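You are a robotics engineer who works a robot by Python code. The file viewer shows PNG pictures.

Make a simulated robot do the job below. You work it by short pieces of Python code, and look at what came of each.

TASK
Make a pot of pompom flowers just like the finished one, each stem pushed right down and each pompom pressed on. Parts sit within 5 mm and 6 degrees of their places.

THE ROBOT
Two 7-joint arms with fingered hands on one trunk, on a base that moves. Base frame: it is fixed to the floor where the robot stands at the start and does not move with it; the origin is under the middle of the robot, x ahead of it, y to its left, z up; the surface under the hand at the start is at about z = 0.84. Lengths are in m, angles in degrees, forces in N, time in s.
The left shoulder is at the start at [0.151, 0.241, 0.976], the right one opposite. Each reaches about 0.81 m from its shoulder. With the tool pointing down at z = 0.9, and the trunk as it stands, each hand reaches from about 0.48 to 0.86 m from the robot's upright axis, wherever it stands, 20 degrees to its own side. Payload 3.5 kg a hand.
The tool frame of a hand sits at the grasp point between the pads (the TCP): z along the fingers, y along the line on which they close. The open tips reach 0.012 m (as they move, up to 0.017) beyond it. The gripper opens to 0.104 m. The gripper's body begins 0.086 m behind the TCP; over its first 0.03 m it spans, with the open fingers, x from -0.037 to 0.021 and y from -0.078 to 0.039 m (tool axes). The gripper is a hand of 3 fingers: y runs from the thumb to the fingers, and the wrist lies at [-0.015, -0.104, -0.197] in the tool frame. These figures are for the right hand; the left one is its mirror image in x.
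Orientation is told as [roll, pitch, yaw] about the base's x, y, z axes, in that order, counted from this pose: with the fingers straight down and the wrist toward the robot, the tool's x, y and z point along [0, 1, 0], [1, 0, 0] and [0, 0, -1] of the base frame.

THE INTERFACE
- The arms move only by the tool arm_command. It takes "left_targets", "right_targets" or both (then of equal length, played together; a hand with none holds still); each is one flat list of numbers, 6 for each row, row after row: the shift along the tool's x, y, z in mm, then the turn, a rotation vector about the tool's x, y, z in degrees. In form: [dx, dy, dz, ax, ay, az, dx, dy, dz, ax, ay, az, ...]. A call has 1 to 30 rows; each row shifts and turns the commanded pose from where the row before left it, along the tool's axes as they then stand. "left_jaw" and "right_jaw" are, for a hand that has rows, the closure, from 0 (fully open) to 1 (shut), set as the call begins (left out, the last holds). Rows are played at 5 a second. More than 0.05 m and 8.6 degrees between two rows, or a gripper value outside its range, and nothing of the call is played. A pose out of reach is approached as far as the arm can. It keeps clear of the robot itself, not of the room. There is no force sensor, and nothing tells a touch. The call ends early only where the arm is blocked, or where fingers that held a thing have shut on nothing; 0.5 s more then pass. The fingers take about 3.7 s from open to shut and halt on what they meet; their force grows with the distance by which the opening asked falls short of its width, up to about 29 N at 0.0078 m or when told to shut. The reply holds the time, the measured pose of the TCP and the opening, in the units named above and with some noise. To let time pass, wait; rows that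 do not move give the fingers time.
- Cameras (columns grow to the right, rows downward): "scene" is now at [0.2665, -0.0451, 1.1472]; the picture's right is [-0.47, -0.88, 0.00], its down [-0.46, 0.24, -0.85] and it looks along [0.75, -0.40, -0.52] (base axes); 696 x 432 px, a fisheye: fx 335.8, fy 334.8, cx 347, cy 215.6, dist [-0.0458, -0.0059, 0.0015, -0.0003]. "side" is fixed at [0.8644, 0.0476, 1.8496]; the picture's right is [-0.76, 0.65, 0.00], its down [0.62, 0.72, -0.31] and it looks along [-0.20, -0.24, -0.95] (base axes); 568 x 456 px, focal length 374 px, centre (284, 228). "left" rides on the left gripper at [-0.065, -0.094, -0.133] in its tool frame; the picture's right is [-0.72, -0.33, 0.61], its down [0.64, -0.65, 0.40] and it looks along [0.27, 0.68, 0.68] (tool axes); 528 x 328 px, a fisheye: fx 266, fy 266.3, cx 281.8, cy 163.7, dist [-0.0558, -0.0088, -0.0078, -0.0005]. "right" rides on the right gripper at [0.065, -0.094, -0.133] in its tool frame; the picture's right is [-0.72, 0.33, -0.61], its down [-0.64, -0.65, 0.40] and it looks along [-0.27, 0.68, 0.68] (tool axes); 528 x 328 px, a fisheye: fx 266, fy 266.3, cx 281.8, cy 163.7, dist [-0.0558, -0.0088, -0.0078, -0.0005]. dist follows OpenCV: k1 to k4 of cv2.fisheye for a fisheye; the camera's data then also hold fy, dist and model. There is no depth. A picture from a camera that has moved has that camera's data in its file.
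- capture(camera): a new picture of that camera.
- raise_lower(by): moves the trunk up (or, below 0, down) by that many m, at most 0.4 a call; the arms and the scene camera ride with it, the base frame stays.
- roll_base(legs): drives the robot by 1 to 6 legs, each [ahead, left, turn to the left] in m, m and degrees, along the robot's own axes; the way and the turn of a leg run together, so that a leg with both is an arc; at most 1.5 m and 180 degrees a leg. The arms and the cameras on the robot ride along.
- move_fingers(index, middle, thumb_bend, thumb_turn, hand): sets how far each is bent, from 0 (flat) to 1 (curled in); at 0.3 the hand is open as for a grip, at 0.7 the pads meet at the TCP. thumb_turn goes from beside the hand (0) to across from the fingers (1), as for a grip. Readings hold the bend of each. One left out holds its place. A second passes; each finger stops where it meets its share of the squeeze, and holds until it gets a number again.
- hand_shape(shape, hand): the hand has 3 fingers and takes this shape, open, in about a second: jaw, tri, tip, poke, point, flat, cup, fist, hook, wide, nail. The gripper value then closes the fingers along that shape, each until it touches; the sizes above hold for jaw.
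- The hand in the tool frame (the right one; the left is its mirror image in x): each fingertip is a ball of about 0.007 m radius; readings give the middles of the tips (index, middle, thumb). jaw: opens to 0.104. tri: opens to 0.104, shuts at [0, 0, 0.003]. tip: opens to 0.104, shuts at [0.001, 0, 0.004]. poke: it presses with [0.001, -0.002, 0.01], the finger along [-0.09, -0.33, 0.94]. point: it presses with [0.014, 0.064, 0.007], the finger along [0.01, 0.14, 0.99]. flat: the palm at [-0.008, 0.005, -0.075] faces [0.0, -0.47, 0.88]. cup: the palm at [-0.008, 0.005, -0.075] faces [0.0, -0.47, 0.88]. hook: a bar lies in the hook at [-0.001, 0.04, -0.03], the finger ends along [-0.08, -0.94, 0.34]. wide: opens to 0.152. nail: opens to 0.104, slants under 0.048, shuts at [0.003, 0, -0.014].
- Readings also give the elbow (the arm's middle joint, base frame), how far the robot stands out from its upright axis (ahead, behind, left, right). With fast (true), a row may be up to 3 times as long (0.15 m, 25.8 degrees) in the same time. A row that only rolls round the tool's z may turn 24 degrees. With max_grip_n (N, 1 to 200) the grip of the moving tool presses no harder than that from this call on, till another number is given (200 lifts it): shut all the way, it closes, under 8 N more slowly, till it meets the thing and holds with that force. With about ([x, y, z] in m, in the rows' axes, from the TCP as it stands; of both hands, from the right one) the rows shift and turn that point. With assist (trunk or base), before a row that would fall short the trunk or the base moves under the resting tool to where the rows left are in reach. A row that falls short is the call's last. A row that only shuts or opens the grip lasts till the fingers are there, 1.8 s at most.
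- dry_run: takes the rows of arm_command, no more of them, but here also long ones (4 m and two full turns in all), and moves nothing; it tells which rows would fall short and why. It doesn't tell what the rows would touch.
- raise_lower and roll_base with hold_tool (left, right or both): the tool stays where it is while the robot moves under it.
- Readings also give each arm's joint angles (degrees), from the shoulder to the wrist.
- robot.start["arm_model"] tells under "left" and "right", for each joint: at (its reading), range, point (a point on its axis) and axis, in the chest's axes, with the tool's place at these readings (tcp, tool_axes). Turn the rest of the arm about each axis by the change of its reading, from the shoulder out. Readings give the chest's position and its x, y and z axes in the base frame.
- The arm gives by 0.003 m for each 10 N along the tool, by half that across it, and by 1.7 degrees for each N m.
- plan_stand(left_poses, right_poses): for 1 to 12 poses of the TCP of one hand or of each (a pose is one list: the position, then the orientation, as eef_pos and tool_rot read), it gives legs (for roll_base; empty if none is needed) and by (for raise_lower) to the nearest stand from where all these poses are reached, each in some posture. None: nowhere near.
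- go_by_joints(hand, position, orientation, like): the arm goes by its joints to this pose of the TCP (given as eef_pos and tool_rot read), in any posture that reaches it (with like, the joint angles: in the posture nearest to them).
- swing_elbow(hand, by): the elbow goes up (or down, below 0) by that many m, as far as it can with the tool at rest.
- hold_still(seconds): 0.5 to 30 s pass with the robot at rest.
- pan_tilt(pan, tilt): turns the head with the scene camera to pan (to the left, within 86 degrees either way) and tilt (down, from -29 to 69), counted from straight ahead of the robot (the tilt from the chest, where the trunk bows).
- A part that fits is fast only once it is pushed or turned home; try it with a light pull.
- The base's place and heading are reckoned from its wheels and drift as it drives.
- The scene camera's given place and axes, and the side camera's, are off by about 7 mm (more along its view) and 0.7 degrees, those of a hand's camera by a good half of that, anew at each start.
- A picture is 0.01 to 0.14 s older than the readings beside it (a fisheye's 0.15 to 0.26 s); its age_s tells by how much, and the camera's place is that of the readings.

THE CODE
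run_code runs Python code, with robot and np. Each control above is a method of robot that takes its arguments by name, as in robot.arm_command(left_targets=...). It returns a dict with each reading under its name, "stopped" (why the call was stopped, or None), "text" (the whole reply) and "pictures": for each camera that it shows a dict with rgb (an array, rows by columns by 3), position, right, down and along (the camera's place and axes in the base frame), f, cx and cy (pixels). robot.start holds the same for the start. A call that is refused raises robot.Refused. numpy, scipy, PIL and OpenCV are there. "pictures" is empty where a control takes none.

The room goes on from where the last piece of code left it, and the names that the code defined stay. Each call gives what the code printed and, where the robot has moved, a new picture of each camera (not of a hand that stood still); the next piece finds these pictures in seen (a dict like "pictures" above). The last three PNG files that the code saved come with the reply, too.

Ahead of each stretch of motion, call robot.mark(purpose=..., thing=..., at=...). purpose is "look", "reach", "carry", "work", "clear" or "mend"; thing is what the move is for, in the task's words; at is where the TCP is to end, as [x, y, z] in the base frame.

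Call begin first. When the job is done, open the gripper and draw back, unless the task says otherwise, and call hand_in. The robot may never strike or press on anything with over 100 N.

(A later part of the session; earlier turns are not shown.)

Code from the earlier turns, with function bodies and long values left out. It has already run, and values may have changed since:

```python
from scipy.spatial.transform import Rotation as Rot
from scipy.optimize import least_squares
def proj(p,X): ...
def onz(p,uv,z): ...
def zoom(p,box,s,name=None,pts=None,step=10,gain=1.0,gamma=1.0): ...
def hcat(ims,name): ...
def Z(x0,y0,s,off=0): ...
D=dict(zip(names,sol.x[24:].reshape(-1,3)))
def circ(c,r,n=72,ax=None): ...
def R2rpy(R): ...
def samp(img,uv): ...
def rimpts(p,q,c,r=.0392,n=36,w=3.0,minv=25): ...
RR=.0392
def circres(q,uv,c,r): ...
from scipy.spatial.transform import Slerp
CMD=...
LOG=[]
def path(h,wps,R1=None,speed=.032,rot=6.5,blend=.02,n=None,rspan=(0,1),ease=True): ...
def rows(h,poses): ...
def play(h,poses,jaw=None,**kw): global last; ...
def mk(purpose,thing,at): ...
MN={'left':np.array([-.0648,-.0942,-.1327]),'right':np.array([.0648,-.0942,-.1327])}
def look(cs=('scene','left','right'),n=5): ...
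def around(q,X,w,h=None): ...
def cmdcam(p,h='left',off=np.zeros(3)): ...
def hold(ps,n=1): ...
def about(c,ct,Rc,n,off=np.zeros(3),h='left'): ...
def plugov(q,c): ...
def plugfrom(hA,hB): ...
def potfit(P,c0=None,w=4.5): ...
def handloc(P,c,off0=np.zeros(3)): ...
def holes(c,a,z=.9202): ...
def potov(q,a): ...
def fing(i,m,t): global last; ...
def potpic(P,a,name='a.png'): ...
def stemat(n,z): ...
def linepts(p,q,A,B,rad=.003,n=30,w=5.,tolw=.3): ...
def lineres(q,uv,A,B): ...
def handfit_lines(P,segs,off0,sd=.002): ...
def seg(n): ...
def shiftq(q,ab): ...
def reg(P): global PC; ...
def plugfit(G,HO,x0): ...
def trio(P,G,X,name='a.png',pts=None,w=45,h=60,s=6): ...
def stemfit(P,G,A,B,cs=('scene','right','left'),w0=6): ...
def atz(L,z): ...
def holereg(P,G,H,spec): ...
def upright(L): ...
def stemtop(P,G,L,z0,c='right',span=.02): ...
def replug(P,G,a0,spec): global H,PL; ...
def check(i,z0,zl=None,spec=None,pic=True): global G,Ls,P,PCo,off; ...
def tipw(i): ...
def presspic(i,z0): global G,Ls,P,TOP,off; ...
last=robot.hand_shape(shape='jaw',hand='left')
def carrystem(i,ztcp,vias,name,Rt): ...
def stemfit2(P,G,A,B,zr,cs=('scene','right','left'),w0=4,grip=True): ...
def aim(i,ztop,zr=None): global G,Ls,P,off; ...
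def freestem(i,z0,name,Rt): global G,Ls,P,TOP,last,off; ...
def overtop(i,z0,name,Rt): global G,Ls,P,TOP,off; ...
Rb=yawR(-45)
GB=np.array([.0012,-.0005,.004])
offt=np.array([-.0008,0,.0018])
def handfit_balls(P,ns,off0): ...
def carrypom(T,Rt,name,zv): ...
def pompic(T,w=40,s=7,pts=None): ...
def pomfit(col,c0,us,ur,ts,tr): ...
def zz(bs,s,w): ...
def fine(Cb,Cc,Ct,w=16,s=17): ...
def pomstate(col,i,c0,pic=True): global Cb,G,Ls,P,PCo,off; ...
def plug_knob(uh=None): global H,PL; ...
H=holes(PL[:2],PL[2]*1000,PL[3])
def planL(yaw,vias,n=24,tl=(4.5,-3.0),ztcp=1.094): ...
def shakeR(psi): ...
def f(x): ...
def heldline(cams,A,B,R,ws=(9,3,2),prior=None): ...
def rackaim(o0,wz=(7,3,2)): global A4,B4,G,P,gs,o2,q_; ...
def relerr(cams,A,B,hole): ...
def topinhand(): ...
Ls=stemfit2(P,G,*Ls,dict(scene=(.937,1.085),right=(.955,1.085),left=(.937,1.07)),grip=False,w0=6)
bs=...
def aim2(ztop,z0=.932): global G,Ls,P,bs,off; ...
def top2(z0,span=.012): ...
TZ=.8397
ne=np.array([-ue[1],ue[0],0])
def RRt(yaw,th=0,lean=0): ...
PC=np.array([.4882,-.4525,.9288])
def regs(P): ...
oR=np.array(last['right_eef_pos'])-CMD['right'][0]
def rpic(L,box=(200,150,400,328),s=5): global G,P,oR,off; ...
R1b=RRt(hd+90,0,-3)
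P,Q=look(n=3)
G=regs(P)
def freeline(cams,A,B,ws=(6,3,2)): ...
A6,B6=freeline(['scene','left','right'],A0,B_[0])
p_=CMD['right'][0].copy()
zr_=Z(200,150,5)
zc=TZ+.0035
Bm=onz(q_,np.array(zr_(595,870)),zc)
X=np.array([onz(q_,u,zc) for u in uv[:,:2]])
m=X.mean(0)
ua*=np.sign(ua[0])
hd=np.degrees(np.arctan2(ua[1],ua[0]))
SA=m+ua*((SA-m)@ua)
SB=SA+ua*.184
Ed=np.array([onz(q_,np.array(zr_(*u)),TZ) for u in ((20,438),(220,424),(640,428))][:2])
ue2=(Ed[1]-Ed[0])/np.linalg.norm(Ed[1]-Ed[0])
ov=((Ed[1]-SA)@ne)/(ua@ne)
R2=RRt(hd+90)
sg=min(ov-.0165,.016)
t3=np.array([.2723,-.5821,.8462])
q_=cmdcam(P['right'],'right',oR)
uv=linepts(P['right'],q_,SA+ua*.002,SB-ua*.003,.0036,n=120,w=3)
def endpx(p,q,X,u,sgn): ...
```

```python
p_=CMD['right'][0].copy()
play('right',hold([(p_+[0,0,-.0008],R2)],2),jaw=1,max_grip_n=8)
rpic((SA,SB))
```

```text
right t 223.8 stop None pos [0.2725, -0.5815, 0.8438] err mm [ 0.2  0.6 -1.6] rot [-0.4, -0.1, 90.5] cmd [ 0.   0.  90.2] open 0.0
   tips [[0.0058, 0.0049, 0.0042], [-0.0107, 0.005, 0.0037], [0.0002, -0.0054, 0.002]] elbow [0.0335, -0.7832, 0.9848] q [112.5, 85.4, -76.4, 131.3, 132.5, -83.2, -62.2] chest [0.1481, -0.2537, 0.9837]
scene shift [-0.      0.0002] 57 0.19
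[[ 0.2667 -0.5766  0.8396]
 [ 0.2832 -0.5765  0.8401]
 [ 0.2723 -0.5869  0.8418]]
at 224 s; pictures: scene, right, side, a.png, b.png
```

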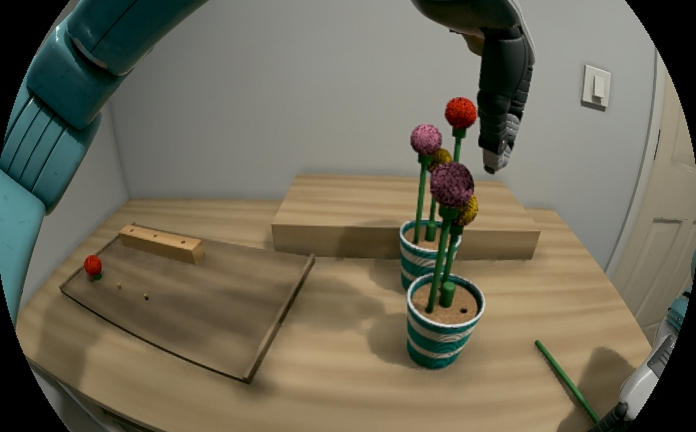

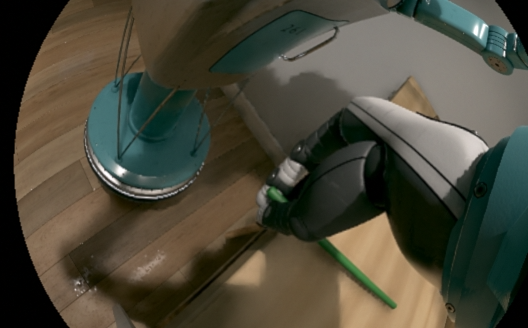

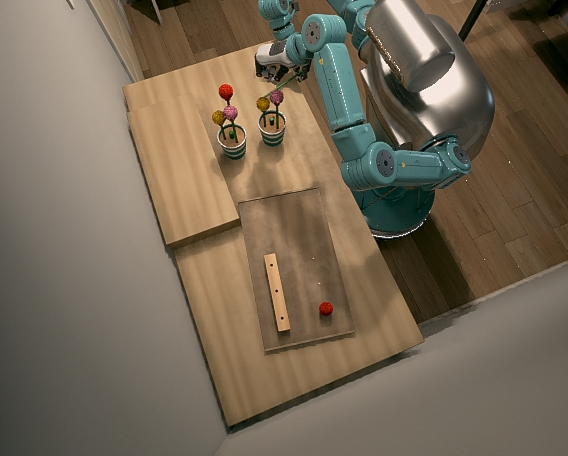

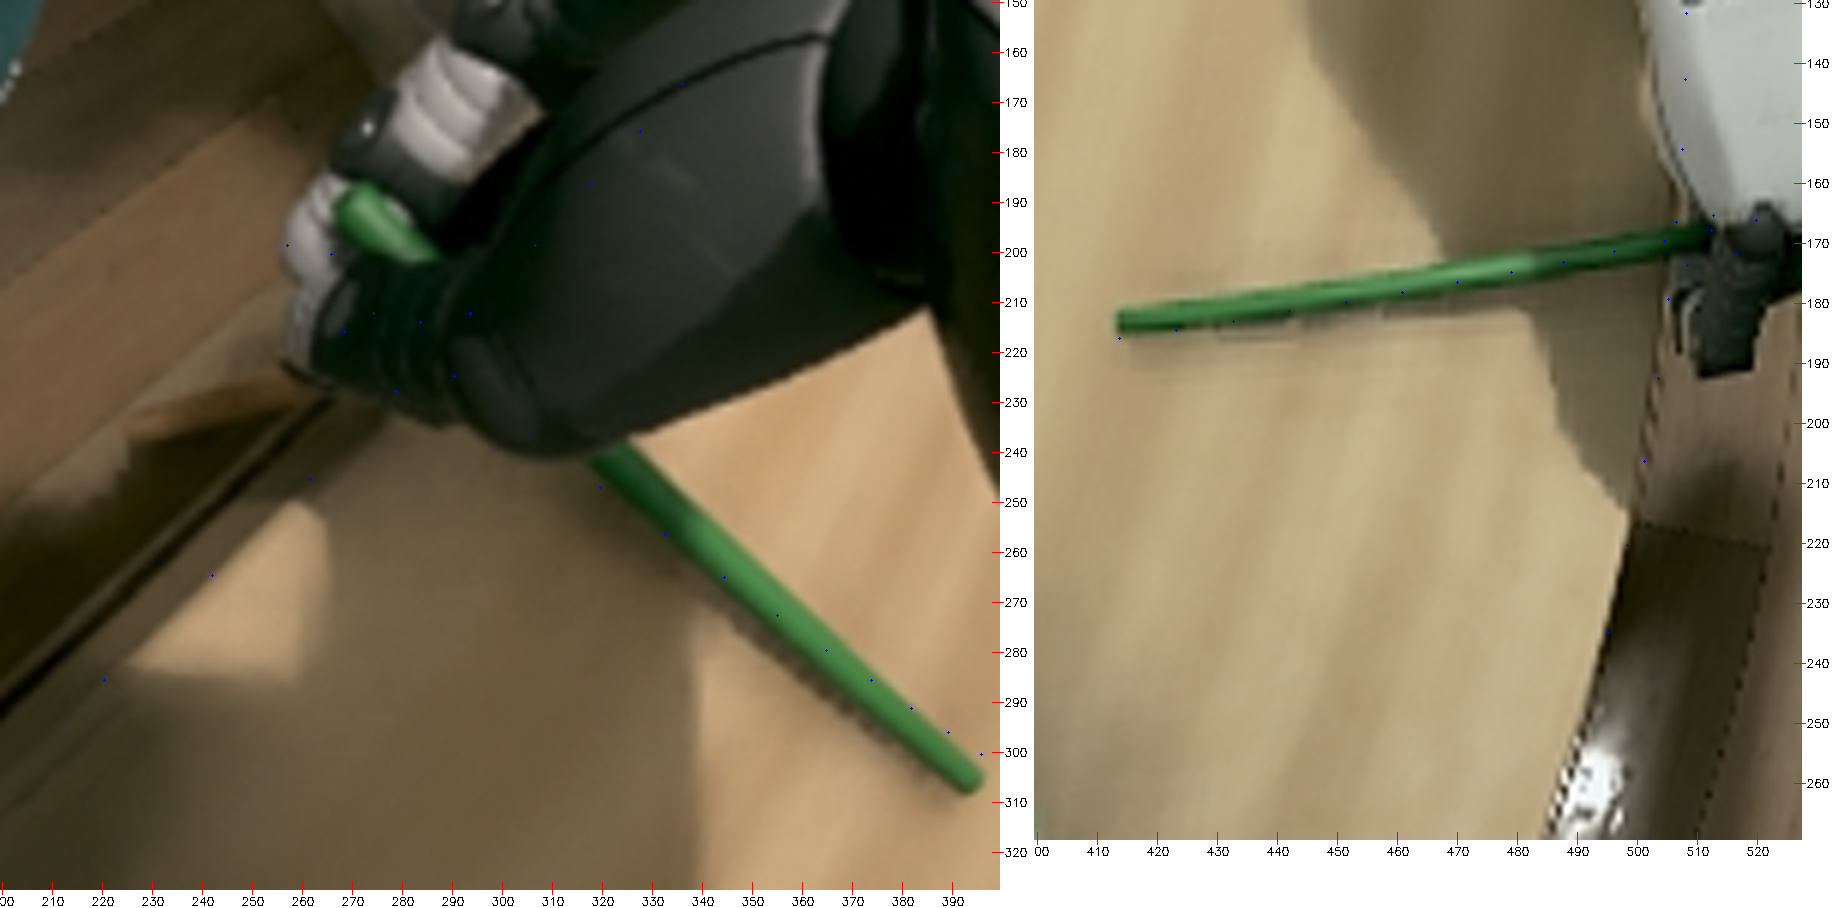

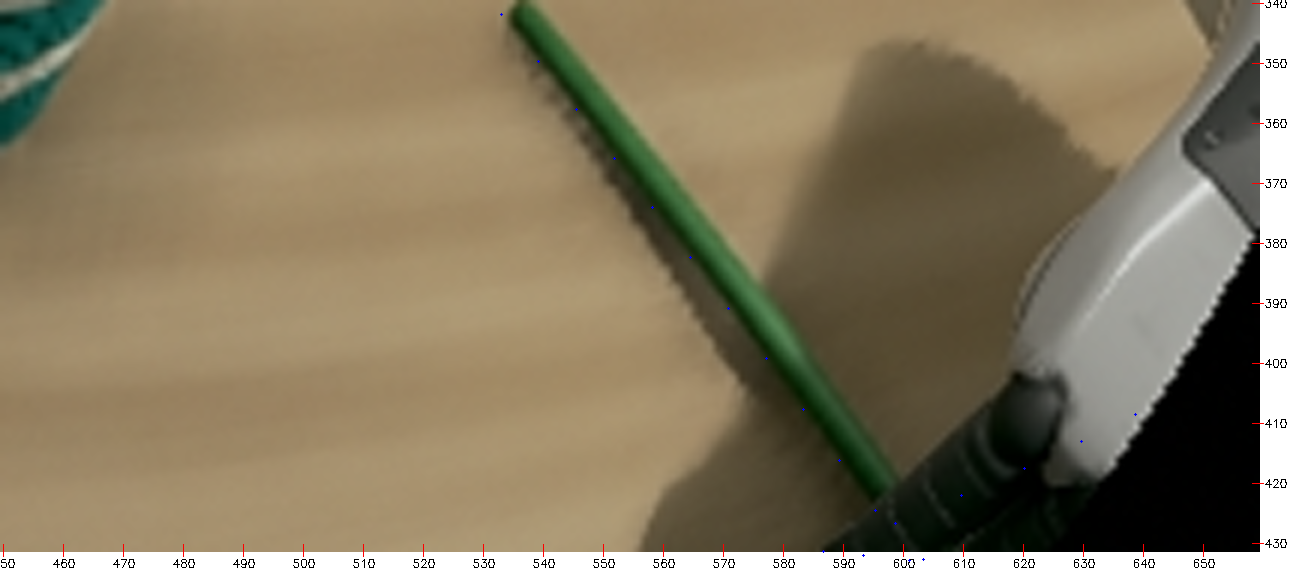

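```python
Pold=P['right']; rold=np.array(last['right_eef_pos'])
p_=CMD['right'][0].copy()
play('right',hold([(p_+[0,0,d],R2) for d in (.0002,.0004,.0012,.0022,.0028)],2),jaw=.85)
rpic((SA,SB))
q_=G['right']; uv=linepts(P['right'],q_,SA+ua*.002,SB-ua*.003,.0036,n=120,w=7); X=np.array([onz(q_,u,zc) for u in uv[:,:2]])
m=X.mean(0); u7=np.linalg.svd(X-m)[2][0]; u7*=np.sign(u7[0]); print('heading',np.degrees(np.arctan2(u7[1],u7[0])),'at hand',m+u7*(.272-m[0])/u7[0])
hcat([zoom(Pold,(170,215,290,328),7,gamma=.6),zoom(P['right'],(170,215,290,328),7,gamma=.6)],'b.png');
```

```text
right t 226.0 stop None pos [0.2726, -0.5814, 0.8465] err mm [ 0.3  0.7 -1.7] rot [-0.3, -0.1, 90.3] cmd [ 0.   0.  90.2] open 0.0159
   tips [[0.006, 0.015, 0.0042], [-0.0111, 0.0151, 0.003], [-0.0003, -0.0164, 0.0028]] elbow [0.0309, -0.7839, 0.9839] q [112.8, 85.4, -76.1, 131.2, 132.8, -83.5, -62.0] chest [0.1482, -0.2538, 0.9836]
scene shift [0.     0.0002] 57 0.19
[[ 0.2665 -0.5664  0.8423]
 [ 0.2836 -0.5663  0.8435]
 [ 0.273  -0.5978  0.8437]]
heading -2.4171653839663345 at hand [ 0.272  -0.5814  0.8432]
at 226 s; pictures: scene, right, side, a.png, b.png
```

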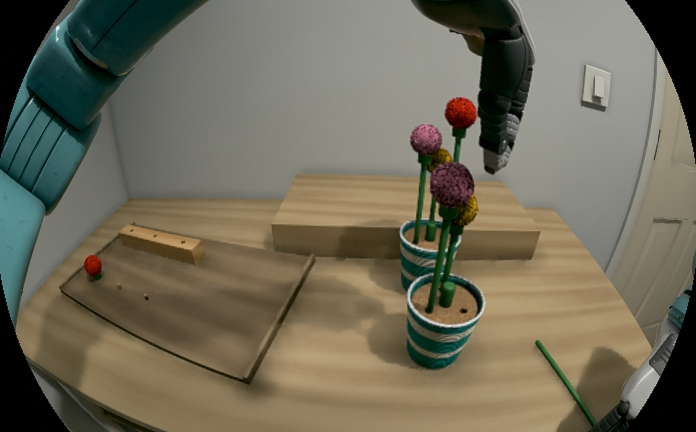

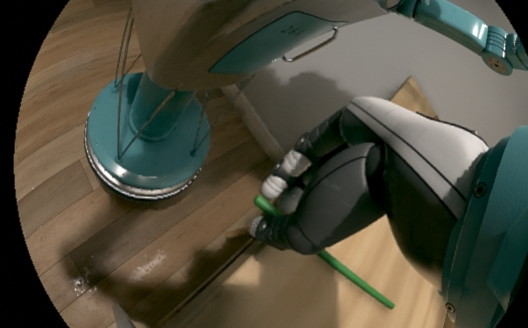

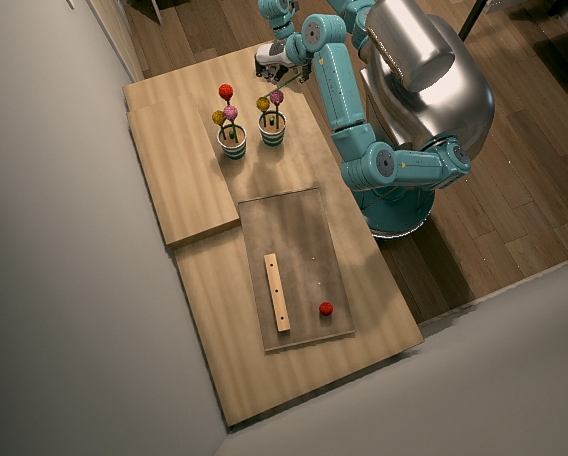

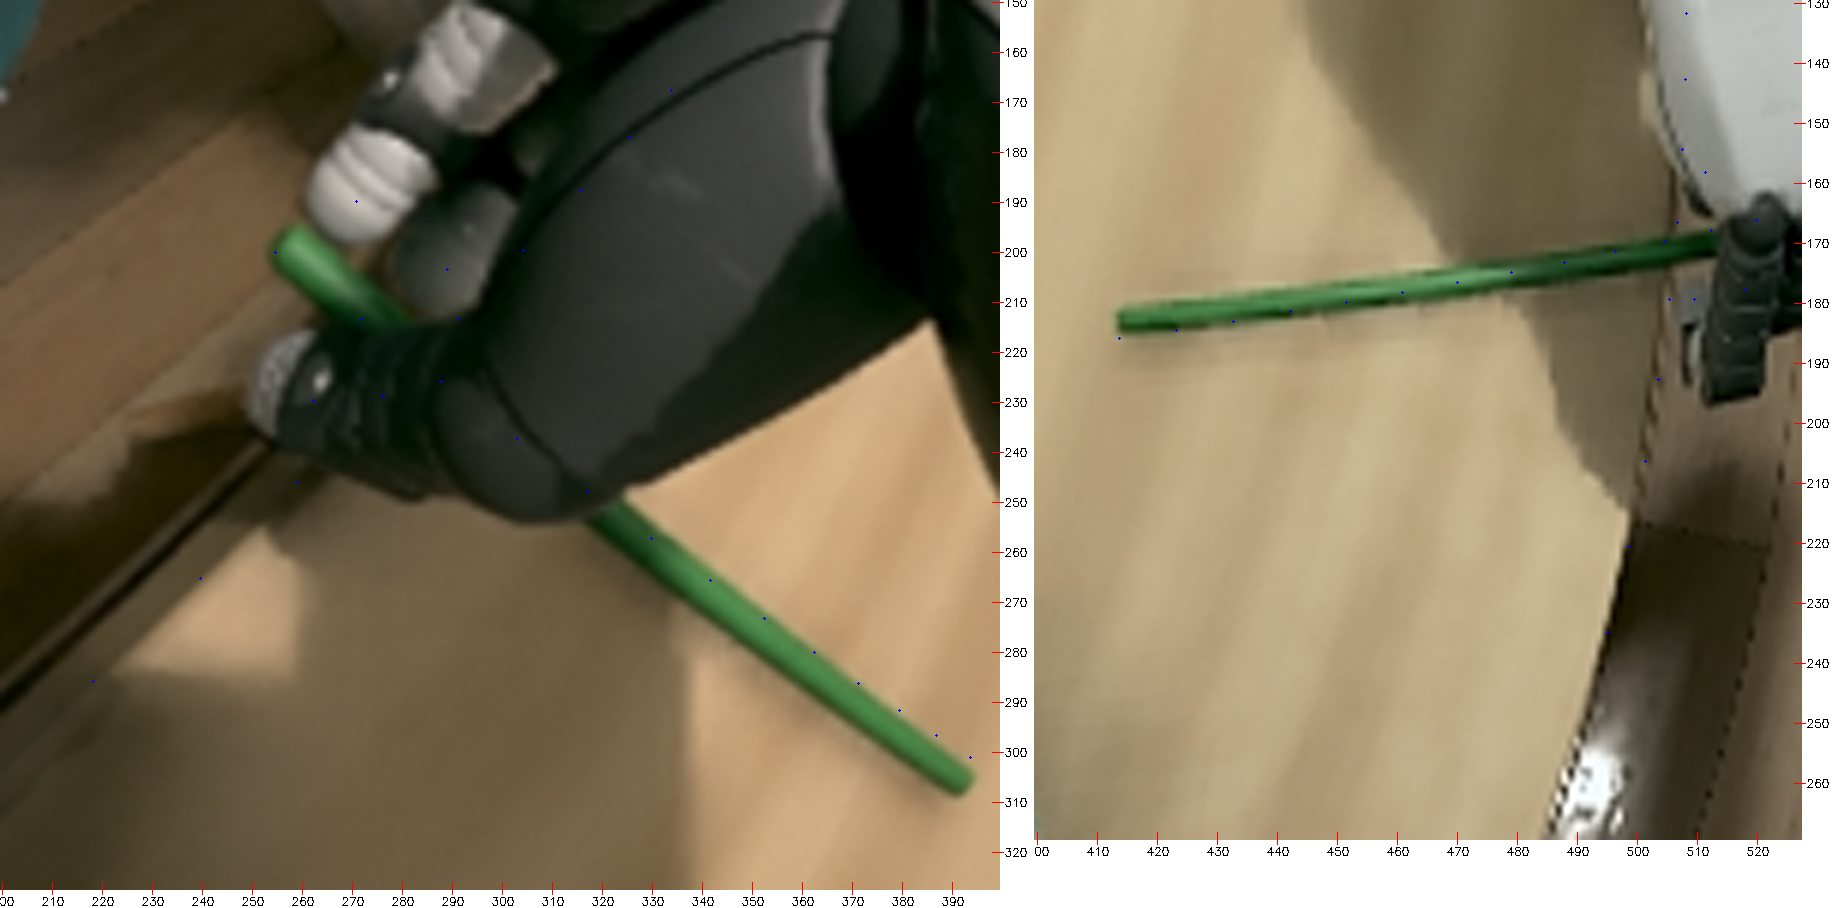

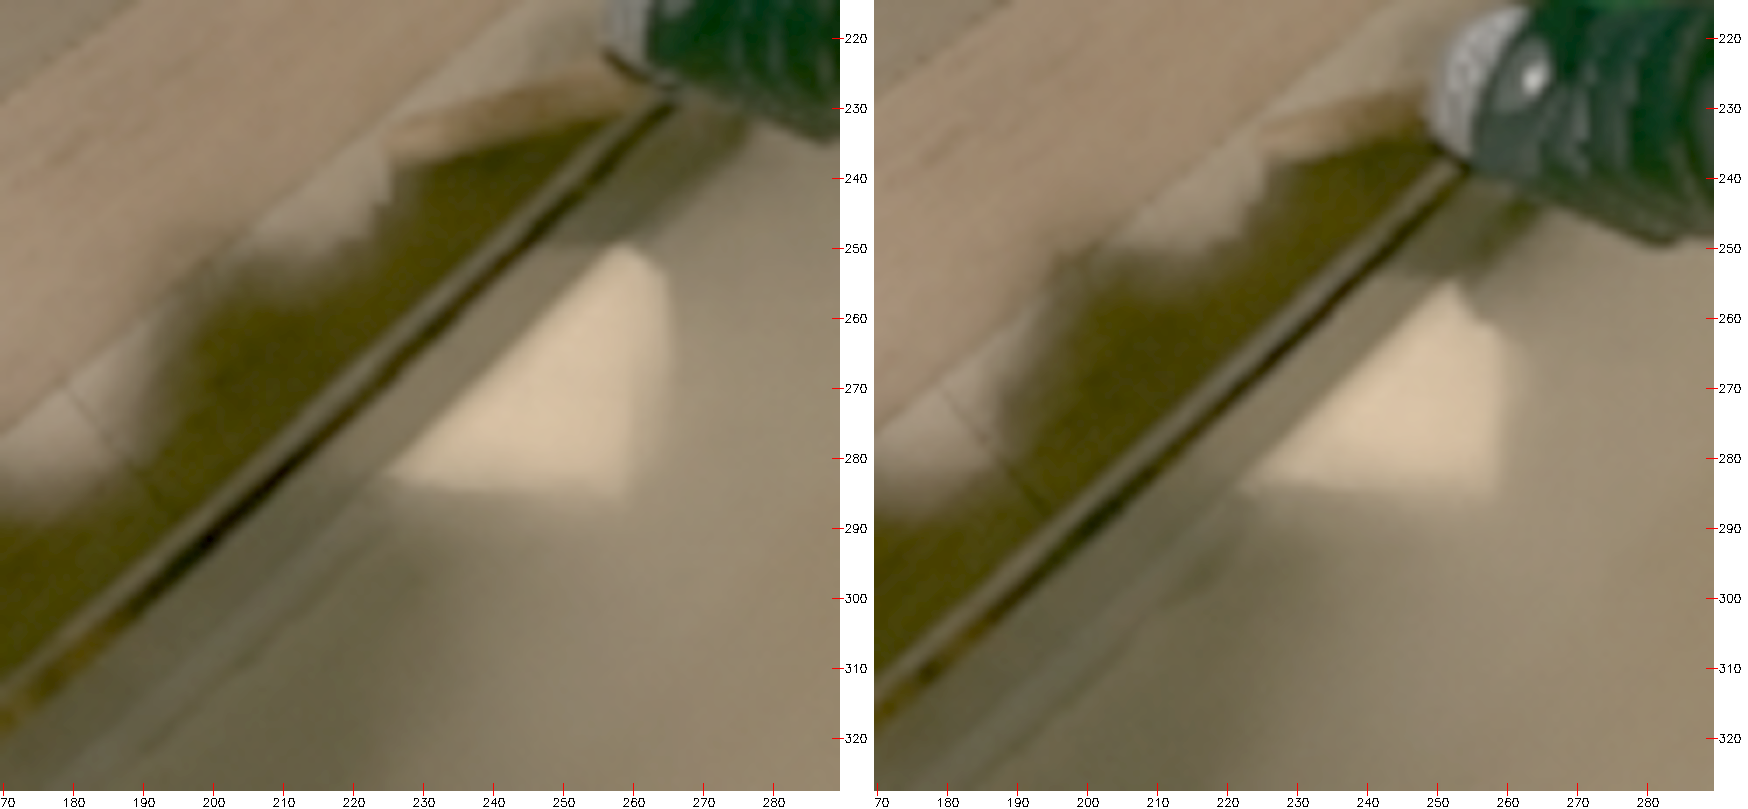

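```python
p_=CMD['right'][0].copy(); R3=RRt(88)
SA=m+u7*(.2595-m[0])/u7[0]; ua=u7.copy(); SB=SA+ua*.184
play('right',[(p_+[0,.0004,.0009],R3)])
play('right',hold([(p_+[0,.0004,.0009],R3)],3),jaw=1,max_grip_n=5)
rpic((SA,SB))
```

```text
right t 226.5 stop None pos [0.2714, -0.5822, 0.847] err mm [-0.9 -0.5 -2.1] rot [-0.3, -0.1, 88.0] cmd [ 0.  0. 88.] open 0.0159
   tips [[0.006, 0.015, 0.0042], [-0.0111, 0.0151, 0.003], [-0.0003, -0.0164, 0.0028]] elbow [0.0275, -0.784, 0.9841] q [112.8, 86.2, -75.8, 131.6, 132.6, -82.6, -60.3] chest [0.1481, -0.2537, 0.9837]
right t 228.1 stop None pos [0.2715, -0.5822, 0.8469] err mm [-0.8 -0.5 -2.2] rot [-0.2, 0.0, 88.0] cmd [ 0.  0. 88.] open 0.0018
   tips [[0.0062, 0.0092, 0.004], [-0.0109, 0.0097, 0.0036], [0.0008, -0.0097, 0.003]] elbow [0.0292, -0.7829, 0.985] q [112.8, 86.2, -75.8, 131.7, 132.5, -82.6, -60.2] chest [0.1482, -0.2538, 0.9836]
scene shift [0.     0.0002] 57 0.19
[[ 0.2656 -0.5728  0.8429]
 [ 0.2827 -0.5729  0.8433]
 [ 0.2704 -0.5919  0.8439]]
at 228 s; pictures: scene, right, side, a.png, b.png
```

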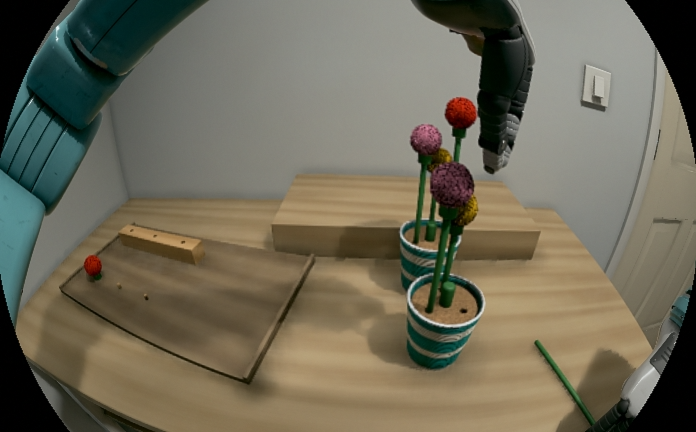

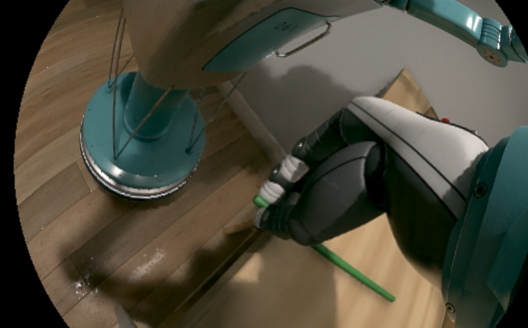

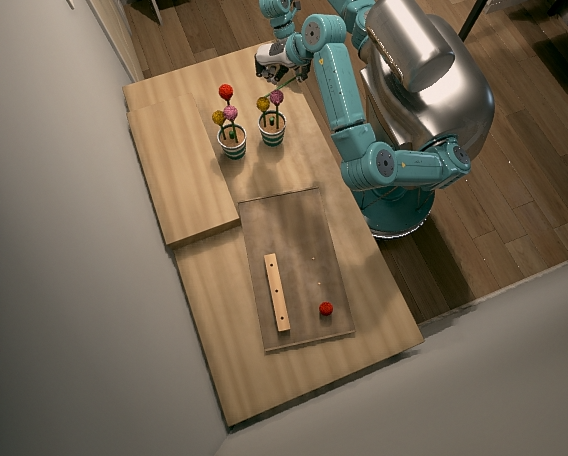

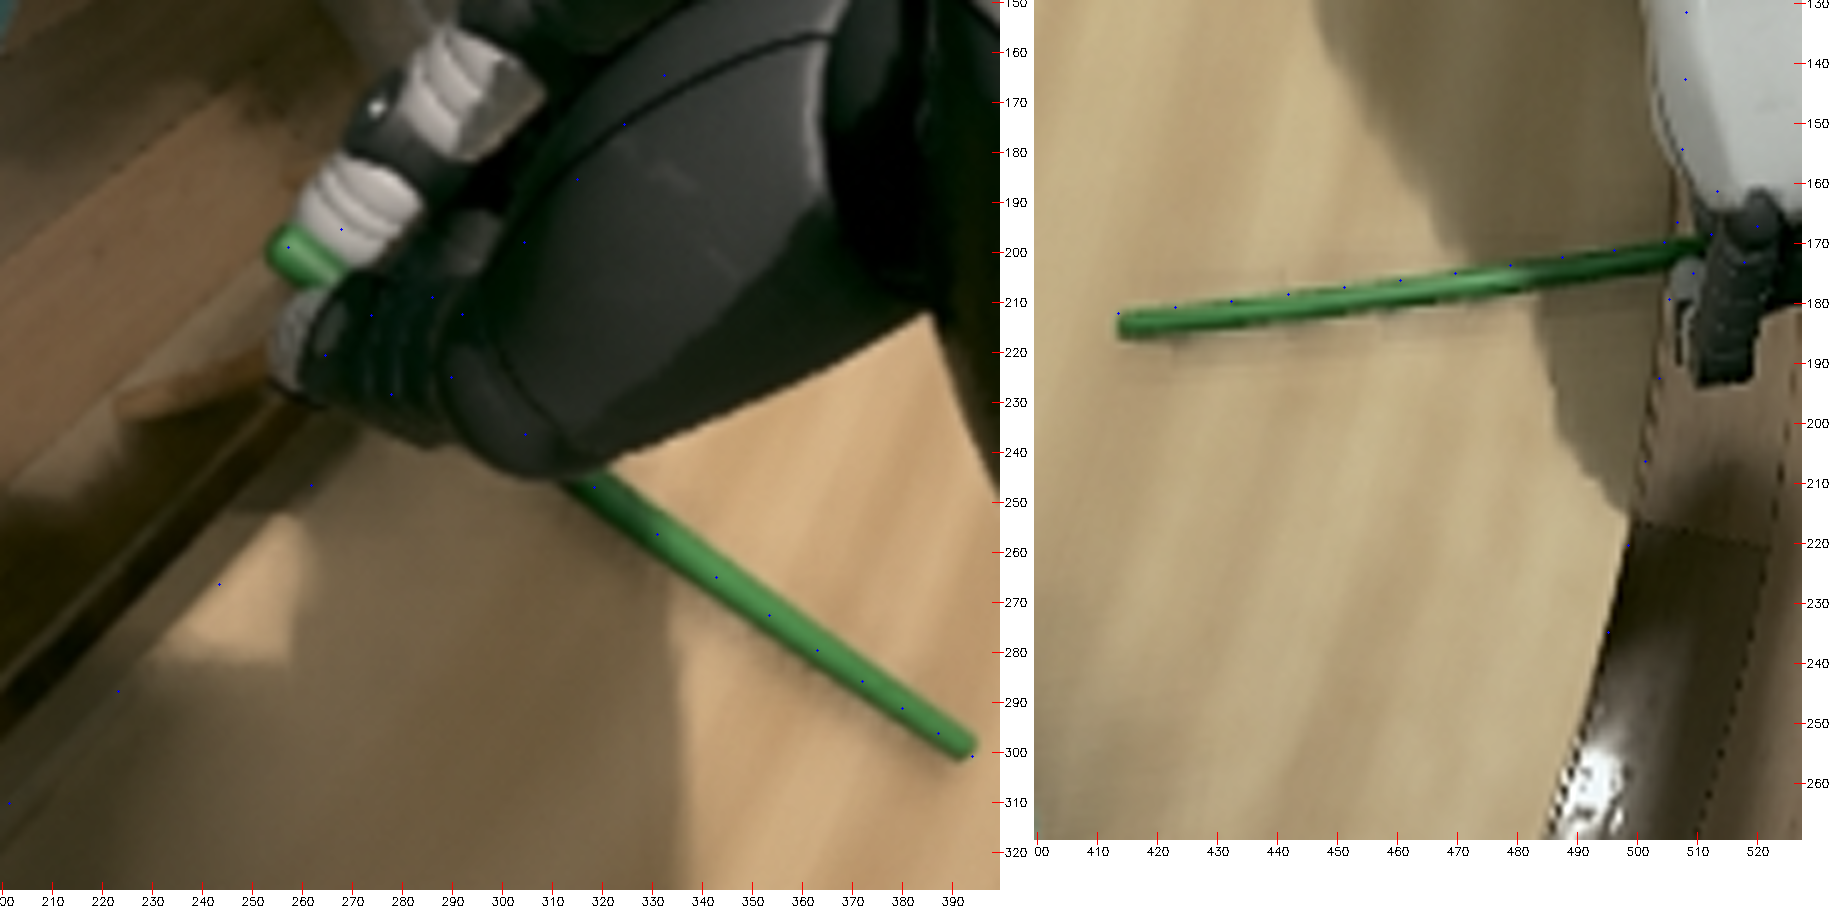

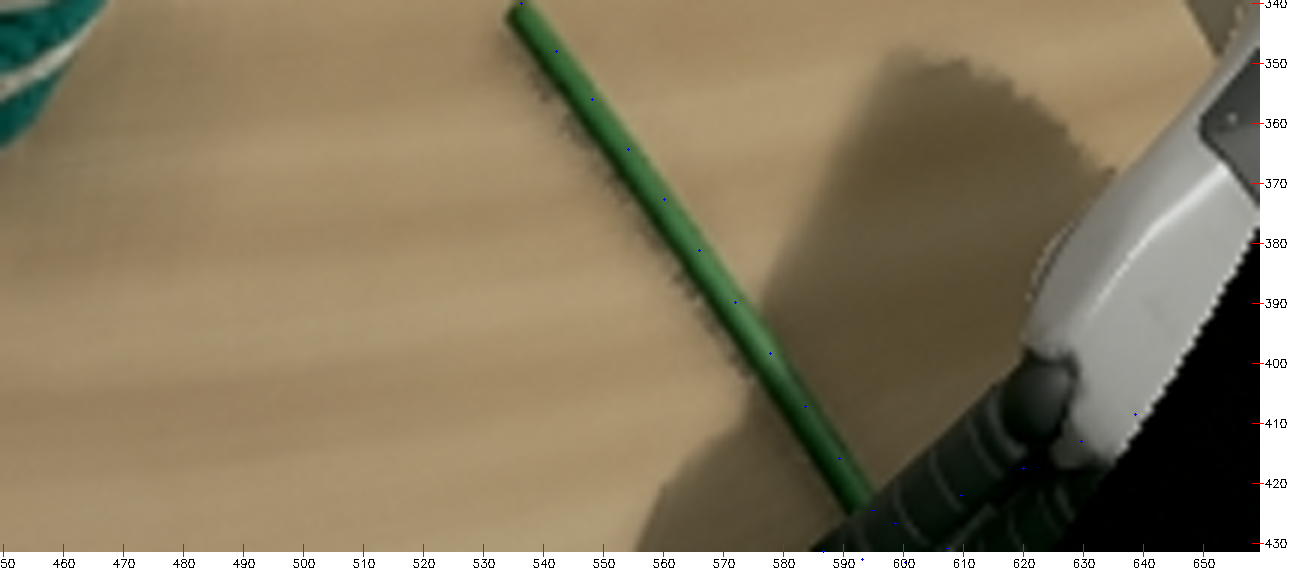

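```python
Pg=P['right']; p_=CMD['right'][0].copy()
mk('carry','long stem',np.r_[H[1][:2],1.061])
ps=[(p_+[0,0,d],R3) for d in (.004,.011)]
sv_=CMD['right']; CMD['right']=list(ps[-1]); ps+=path('right',[p_+[.002,0,.028],p_+[.045,-.005,.045]],R3,blend=.008,n=6); CMD['right']=sv_
play('right',hold(ps,2))
At=np.array([.0125,0,.004]); Bt=np.array([-.1715,.002,.004])
rpic([CMD['right'][0]+R3@X for X in (At,Bt)])
hcat([zoom(p,(240,175,410,315),5) for p in (Pg,P['right'])],'a.png')
A6,B6=freeline(['scene','left','right'],*[CMD['right'][0]+oR+R3@X for X in (At,Bt)]); print([R3.T@(X-CMD['right'][0]-oR) for X in (A6,B6)])
zoom(P['scene'],(500,270,696,432),6,'b.png',pts=proj(G['scene'],np.linspace(A6,B6,13)));
```

```text
right t 230.3 stop None pos [0.3155, -0.5874, 0.8932] err mm [-1.8 -0.7 -0.9] rot [-0.2, 0.0, 87.9] cmd [ 0.  0. 88.] open 0.0017
   tips [[0.0062, 0.0092, 0.004], [-0.0109, 0.0097, 0.0036], [0.0008, -0.0097, 0.003]] elbow [0.0819, -0.7891, 1.0001] q [120.5, 75.8, -76.3, 120.7, 135.2, -87.6, -56.2] chest [0.1488, -0.2543, 0.982]
scene shift [-0.      0.0005] 56 0.24
[[ 0.3096 -0.578   0.8892]
 [ 0.3267 -0.5781  0.8896]
 [ 0.3144 -0.5971  0.8902]]
[(41, 0.69, 0.44), (46, -0.71, 0.23), (50, 0.02, 0.32)]
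[array([0.0125, 0.0029, 0.0079]), array([-0.1715,  0.0041,  0.0043])]
at 230 s; pictures: scene, right, side, a.png, b.png
```

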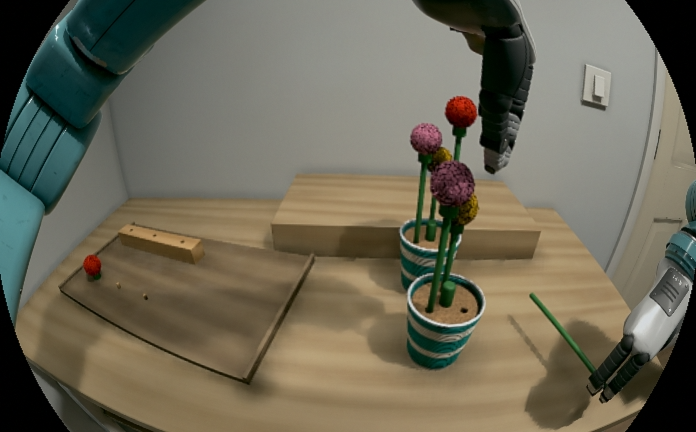

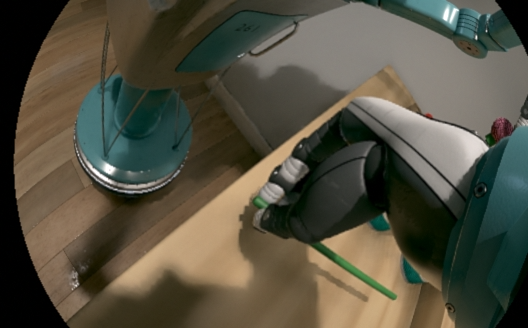

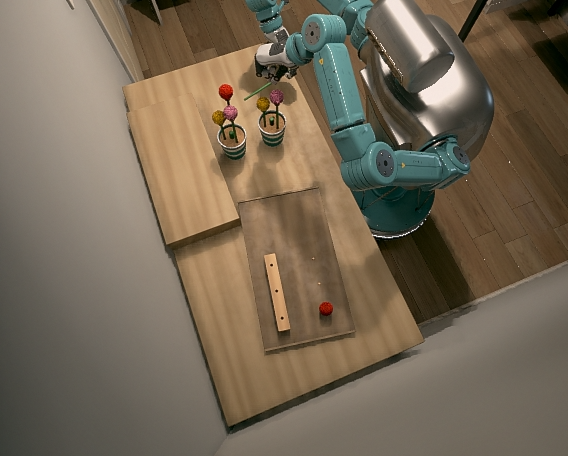

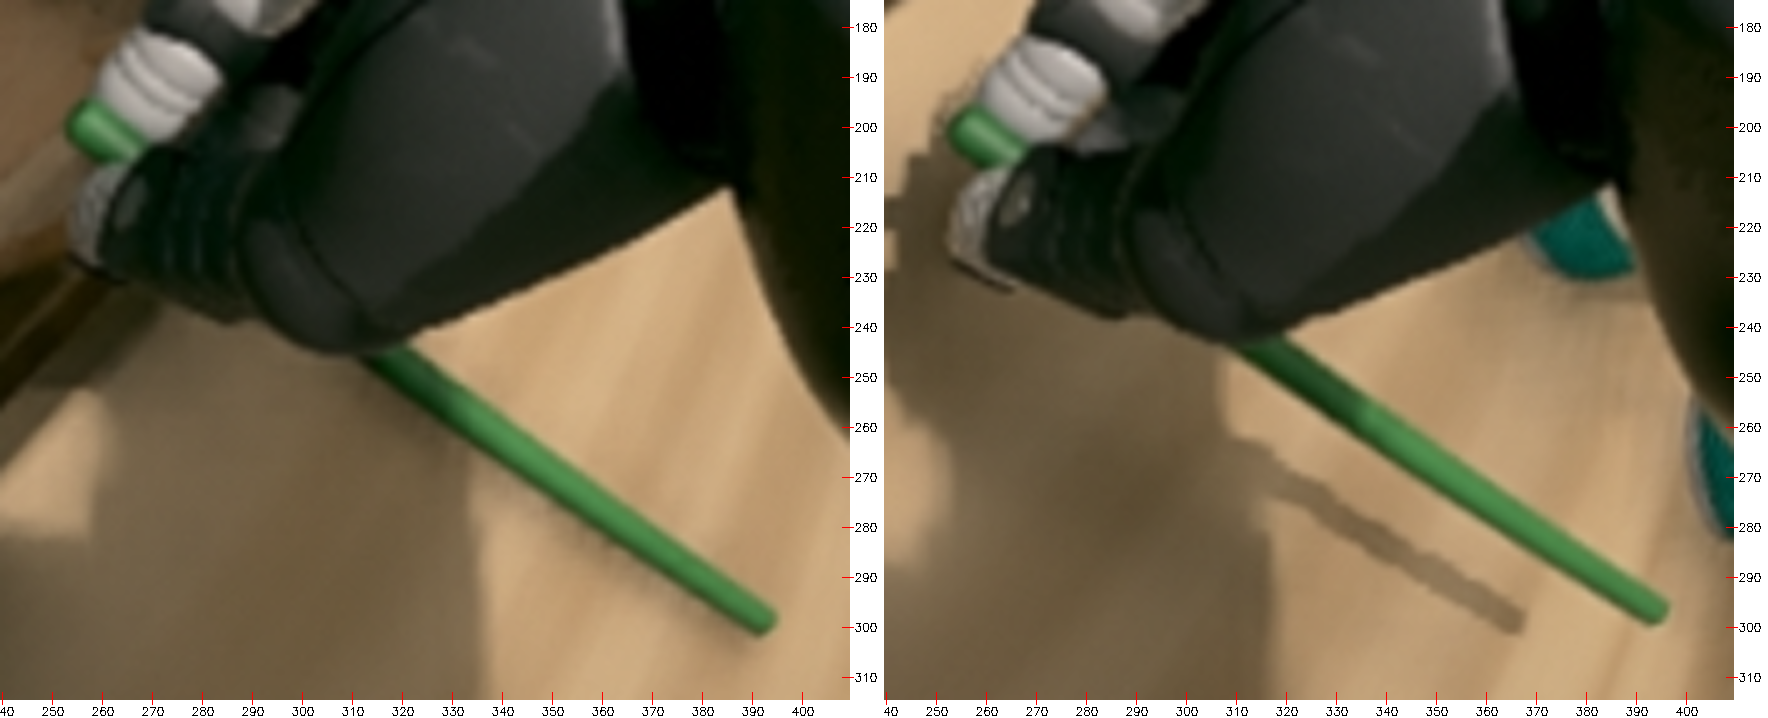

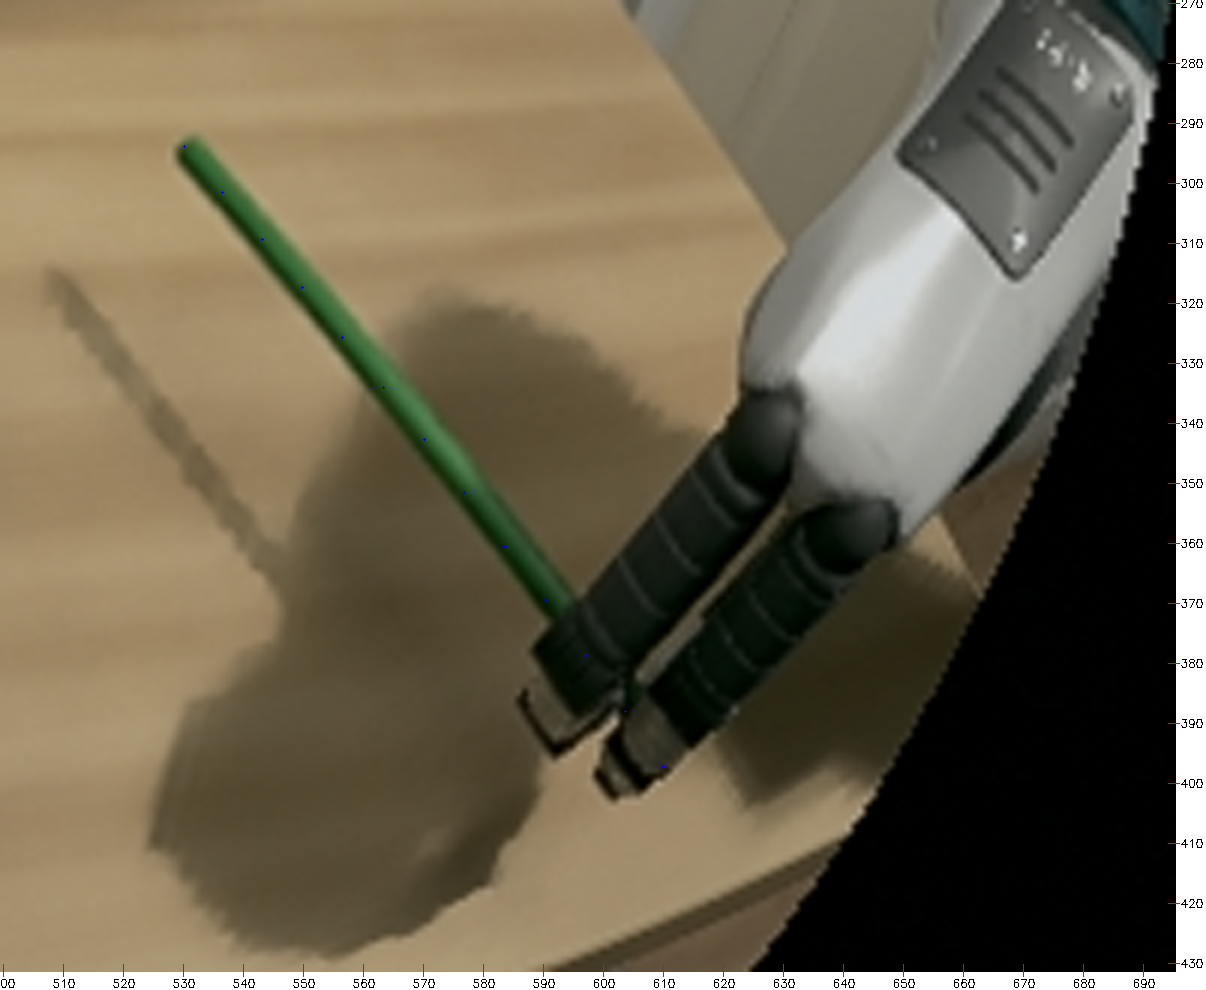

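```python
def play2(pl,pr,**kw):
    global last
    r=robot.arm_command(left_targets=rows('left',pl),right_targets=rows('right',pr),**kw); last=r
    for h,ps in (('left',pl),('right',pr)):
        CMD[h]=[ps[-1][0].copy(),ps[-1][1].copy()]; LOG.append((h,CMD[h][0].copy(),CMD[h][1].copy(),{k:v for k,v in r.items() if k!='pictures'}))
        print(h,'t',r['clock'],'stop',r['stopped'],r[h+'_eef_pos'],'err',np.round((np.array(r[h+'_eef_pos'])-CMD[h][0])*1000,1),r[h+'_tool_rot'],np.round(R2rpy(CMD[h][1]),1),r[h+'_opening'],r[h+'_fingertips'],r[h+'_elbow'],r[h+'_joint angles'])
    if r['stopped']: print(r['text']); raise RuntimeError('stopped')
At=np.array([.0125,0,.004]); Bt=np.array([-.1715,.0035,.0035])
RF=RRt(-25,90); RF=upright((RF@Bt,RF@At))@RF
tip0=CMD['right'][0]+R3@Bt
sv_=CMD['right']; CMD['right']=[tip0,R3]
tp_=path('right',[[.455,-.565,.925],[.452,-.515,.952],[.4724,-.4666,.952],[.4724,-.4666,.931]],RF,blend=.009,n=27,rspan=(0,.8)); CMD['right']=sv_
sl=Slerp([0,1],Rot.from_matrix([R3,RF])); tt=np.clip(np.arange(1,28)/22,0,1); tt=.45*tt+.55*(3*tt**2-2*tt**3)
pr=hold([(t-sl(k).as_matrix()@Bt,sl(k).as_matrix()) for (t,_),k in zip(tp_,tt)],3)
hvR=D['red']-Rb@GB-offt+[0,0,.045]; p_=CMD['left'][0].copy()
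pl=path('left',[p_+[0,0,.055],[.55,-.31,1.13],hvR+[-.02,-.04,.09],hvR],Rb,blend=.016,n=26,rspan=(.15,.9)); pl=hold(pl,30-len(pl))
print(robot.dry_run(left_targets=rows('left',pl),right_targets=rows('right',pr))['text'])
for h,ps in (('left',pl),('right',pr)):
    a=np.array(rows(h,ps)).reshape(-1,6); print(np.linalg.norm(a[:,:3],axis=1).max(),np.linalg.norm(a[:,3:],axis=1).max())
for (p,R),(q,_) in list(zip(pr,pl))[::2]: print(np.round(p,3),'tip',np.round(p+R@Bt,3),'wrist',np.round(p+R@[-.015,-.104,-.197],3),'cam',np.round(p+R@MN['right'],3),'L',np.round(q,2))
```

```text
every row is in reach
left fingertips at the last pose, as now bent (base frame): [[0.716, 0.031, 0.92], [0.717, 0.045, 0.977], [0.71, 0.04, 0.921]]
right fingertips at the last pose, as now bent (base frame): [[0.48, -0.471, 1.108], [0.481, -0.471, 1.091], [0.464, -0.464, 1.102]]
35.52813726963461 0.7533079118129584
21.86587927959907 7.799555237319625
[ 0.316 -0.58   0.9  ] tip [ 0.487 -0.588  0.892] wrist [ 0.328 -0.692  1.093] cam [ 0.248 -0.674  1.031] L [ 0.48 -0.46  1.09]
[ 0.313 -0.561  0.917] tip [ 0.482 -0.584  0.897] wrist [ 0.325 -0.692  1.097] cam [ 0.243 -0.661  1.043] L [ 0.48 -0.46  1.12]
[ 0.313 -0.538  0.942] tip [ 0.475 -0.579  0.905] wrist [ 0.32  -0.693  1.103] cam [ 0.24  -0.645  1.06 ] L [ 0.49 -0.44  1.14]
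[ 0.317 -0.515  0.974] tip [ 0.466 -0.573  0.913] wrist [ 0.312 -0.694  1.108] cam [ 0.237 -0.628  1.082] L [ 0.51 -0.39  1.13]
[ 0.326 -0.496  1.009] tip [ 0.458 -0.565  0.923] wrist [ 0.303 -0.692  1.113] cam [ 0.239 -0.612  1.107] L [ 0.54 -0.33  1.13]
[ 0.346 -0.479  1.044] tip [ 0.454 -0.551  0.932] wrist [ 0.298 -0.685  1.117] cam [ 0.249 -0.596  1.131] L [ 0.57 -0.27  1.12]
[ 0.371 -0.468  1.076] tip [ 0.453 -0.535  0.941] wrist [ 0.293 -0.673  1.119] cam [ 0.262 -0.581  1.154] L [ 0.6  -0.21  1.09]
[ 0.396 -0.465  1.101] tip [ 0.453 -0.519  0.949] wrist [ 0.288 -0.659  1.12 ] cam [ 0.277 -0.572  1.173] L [ 0.63 -0.15  1.07]
[ 0.422 -0.466  1.116] tip [ 0.457 -0.503  0.952] wrist [ 0.287 -0.644  1.118] cam [ 0.295 -0.565  1.184] L [ 0.65 -0.09  1.05]
[ 0.446 -0.469  1.122] tip [ 0.464 -0.488  0.952] wrist [ 0.289 -0.627  1.114] cam [ 0.312 -0.56   1.188] L [ 0.68 -0.04  1.03]
[ 0.463 -0.472  1.122] tip [ 0.469 -0.475  0.951] wrist [ 0.291 -0.613  1.11 ] cam [ 0.324 -0.556  1.188] L [0.7 0.  1. ]
[ 0.47  -0.472  1.117] tip [ 0.472 -0.468  0.945] wrist [ 0.292 -0.606  1.103] cam [ 0.329 -0.553  1.183] L [0.71 0.02 0.96]
[ 0.47  -0.47   1.108] tip [ 0.472 -0.467  0.937] wrist [ 0.293 -0.605  1.095] cam [ 0.33  -0.551  1.175] L [0.71 0.03 0.93]
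[ 0.471 -0.47   1.103] tip [ 0.472 -0.467  0.931] wrist [ 0.293 -0.605  1.089] cam [ 0.33  -0.551  1.169] L [0.72 0.04 0.92]
[ 0.471 -0.47   1.103] tip [ 0.472 -0.467  0.931] wrist [ 0.293 -0.605  1.089] cam [ 0.33  -0.551  1.169] L [0.72 0.04 0.92]
at 230 s; pictures: scene, side
```

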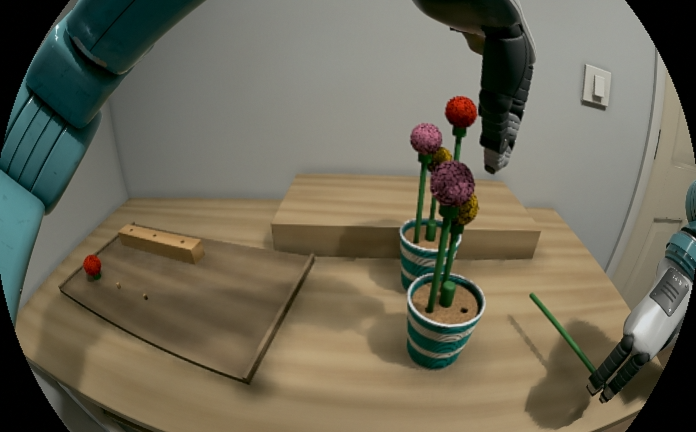

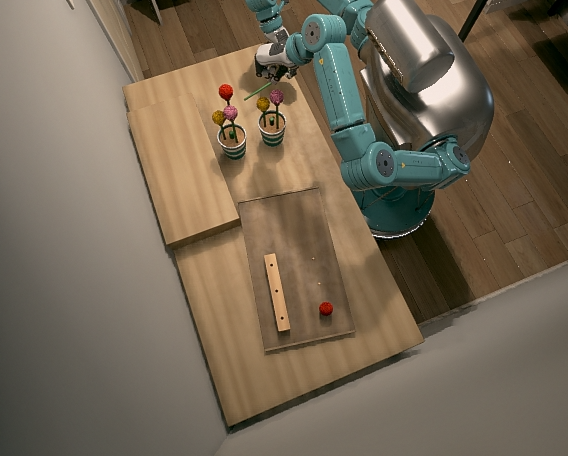

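```python
mk('carry','long stem',pr[-1][0]-[0,0,.042])
play2(pl,pr)
def handlocR(P,o0):
    o=np.array(o0,float)
    for w in (5,2.5):
        q=cmdcam(P['right'],'right',o); uv=rimpts(P['right'],q,PC,n=60,w=w,minv=60)
        s=least_squares(lambda x:np.r_[circres(cmdcam(P['right'],'right',x),uv,PC,RR),(x-o0)/.003],o,x_scale=.001,loss='cauchy',f_scale=.4); o=s.x
    print('right off',np.round(o,4),len(uv),round(float(np.median(abs(s.fun))),2)); return o,cmdcam(P['right'],'right',o)
def aimR(z0=None):
    global P,G,oR,Ls,bs
    P,Q=look(('scene','right'),n=4); G=regs(P); oR,G['right']=handlocR(P,np.array(last['right_eef_pos'])-CMD['right'][0])
    A,B=[CMD['right'][0]+oR+CMD['right'][1]@X for X in (At,Bt)]
    Ls=freeline(['scene','right'],atz((A,B),max(B[2],.921)),A,ws=(6,3,2))
    a=Ls[1]-Ls[0]; print('tip z',B[2].round(4),'tip-hole',np.round((atz(Ls,max(B[2],.9196))-H[1])*1000,2),'tilt',np.degrees(a[:2]/a[2]),'top in tool',CMD['right'][1].T@(Ls[1]-CMD['right'][0]-oR))
    pts=np.array(list(circ(H[1],.0042,16))+[atz(Ls,z) for z in np.arange(B[2],1.12,.005)]+[H[0],H[2]])
    bs={'scene':around(G['scene'],H[1]+[0,0,.008],24,22),'right':(365,280,425,324)}
    hcat([zoom(P[c],bs[c],16,pts=proj(G[c],pts)) for c in bs],'a.png')
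    hcat([zoom(P['scene'],(420,100,560,240),6,pts=proj(G['scene'],Ls[1])),zoom(P['right'],(200,160,410,328),5,pts=proj(G['right'],Ls[1]))],'b.png')
aimR()
```

```text
left t 236.3 stop None [0.7139, 0.0358, 0.9245] err [-1.2  0.3  1.1] [-0.1, 0.1, -44.8] [  0.   0. -45.] 0.0 [[-0.0029, 0.005, 0.0048], [0.0091, -0.0044, -0.0538], [0.0003, -0.0055, 0.0021]] [0.4255, 0.212, 0.9864] [108.8, 78.9, -58.3, 88.3, 98.2, -83.3, -14.0]
right t 236.3 stop None [0.4695, -0.4691, 1.1025] err [-1.  1. -0.] [90.2, 1.0, -25.1] [ 90.2   1.1 -25. ] 0.0014 [[0.0062, 0.0092, 0.004], [-0.0109, 0.0097, 0.0036], [0.0008, -0.0097, 0.003]] [0.0841, -0.7831, 1.0297] [139.3, 73.1, -92.7, 137.8, 50.7, -21.3, 151.7]
scene shift [0.0003 0.0001] 51 0.12
right off [-0.0004  0.0008 -0.003 ] 48 0.1
[(57, 0.0, 0.11), (29, -0.01, 0.14)]
tip z 0.928 tip-hole [-2.74 -2.83  8.35] tilt [0.6987 1.194 ] top in tool [ 0.0125 -0.0002  0.0041]
at 236 s; pictures: scene, right, left, side, a.png, b.png
```

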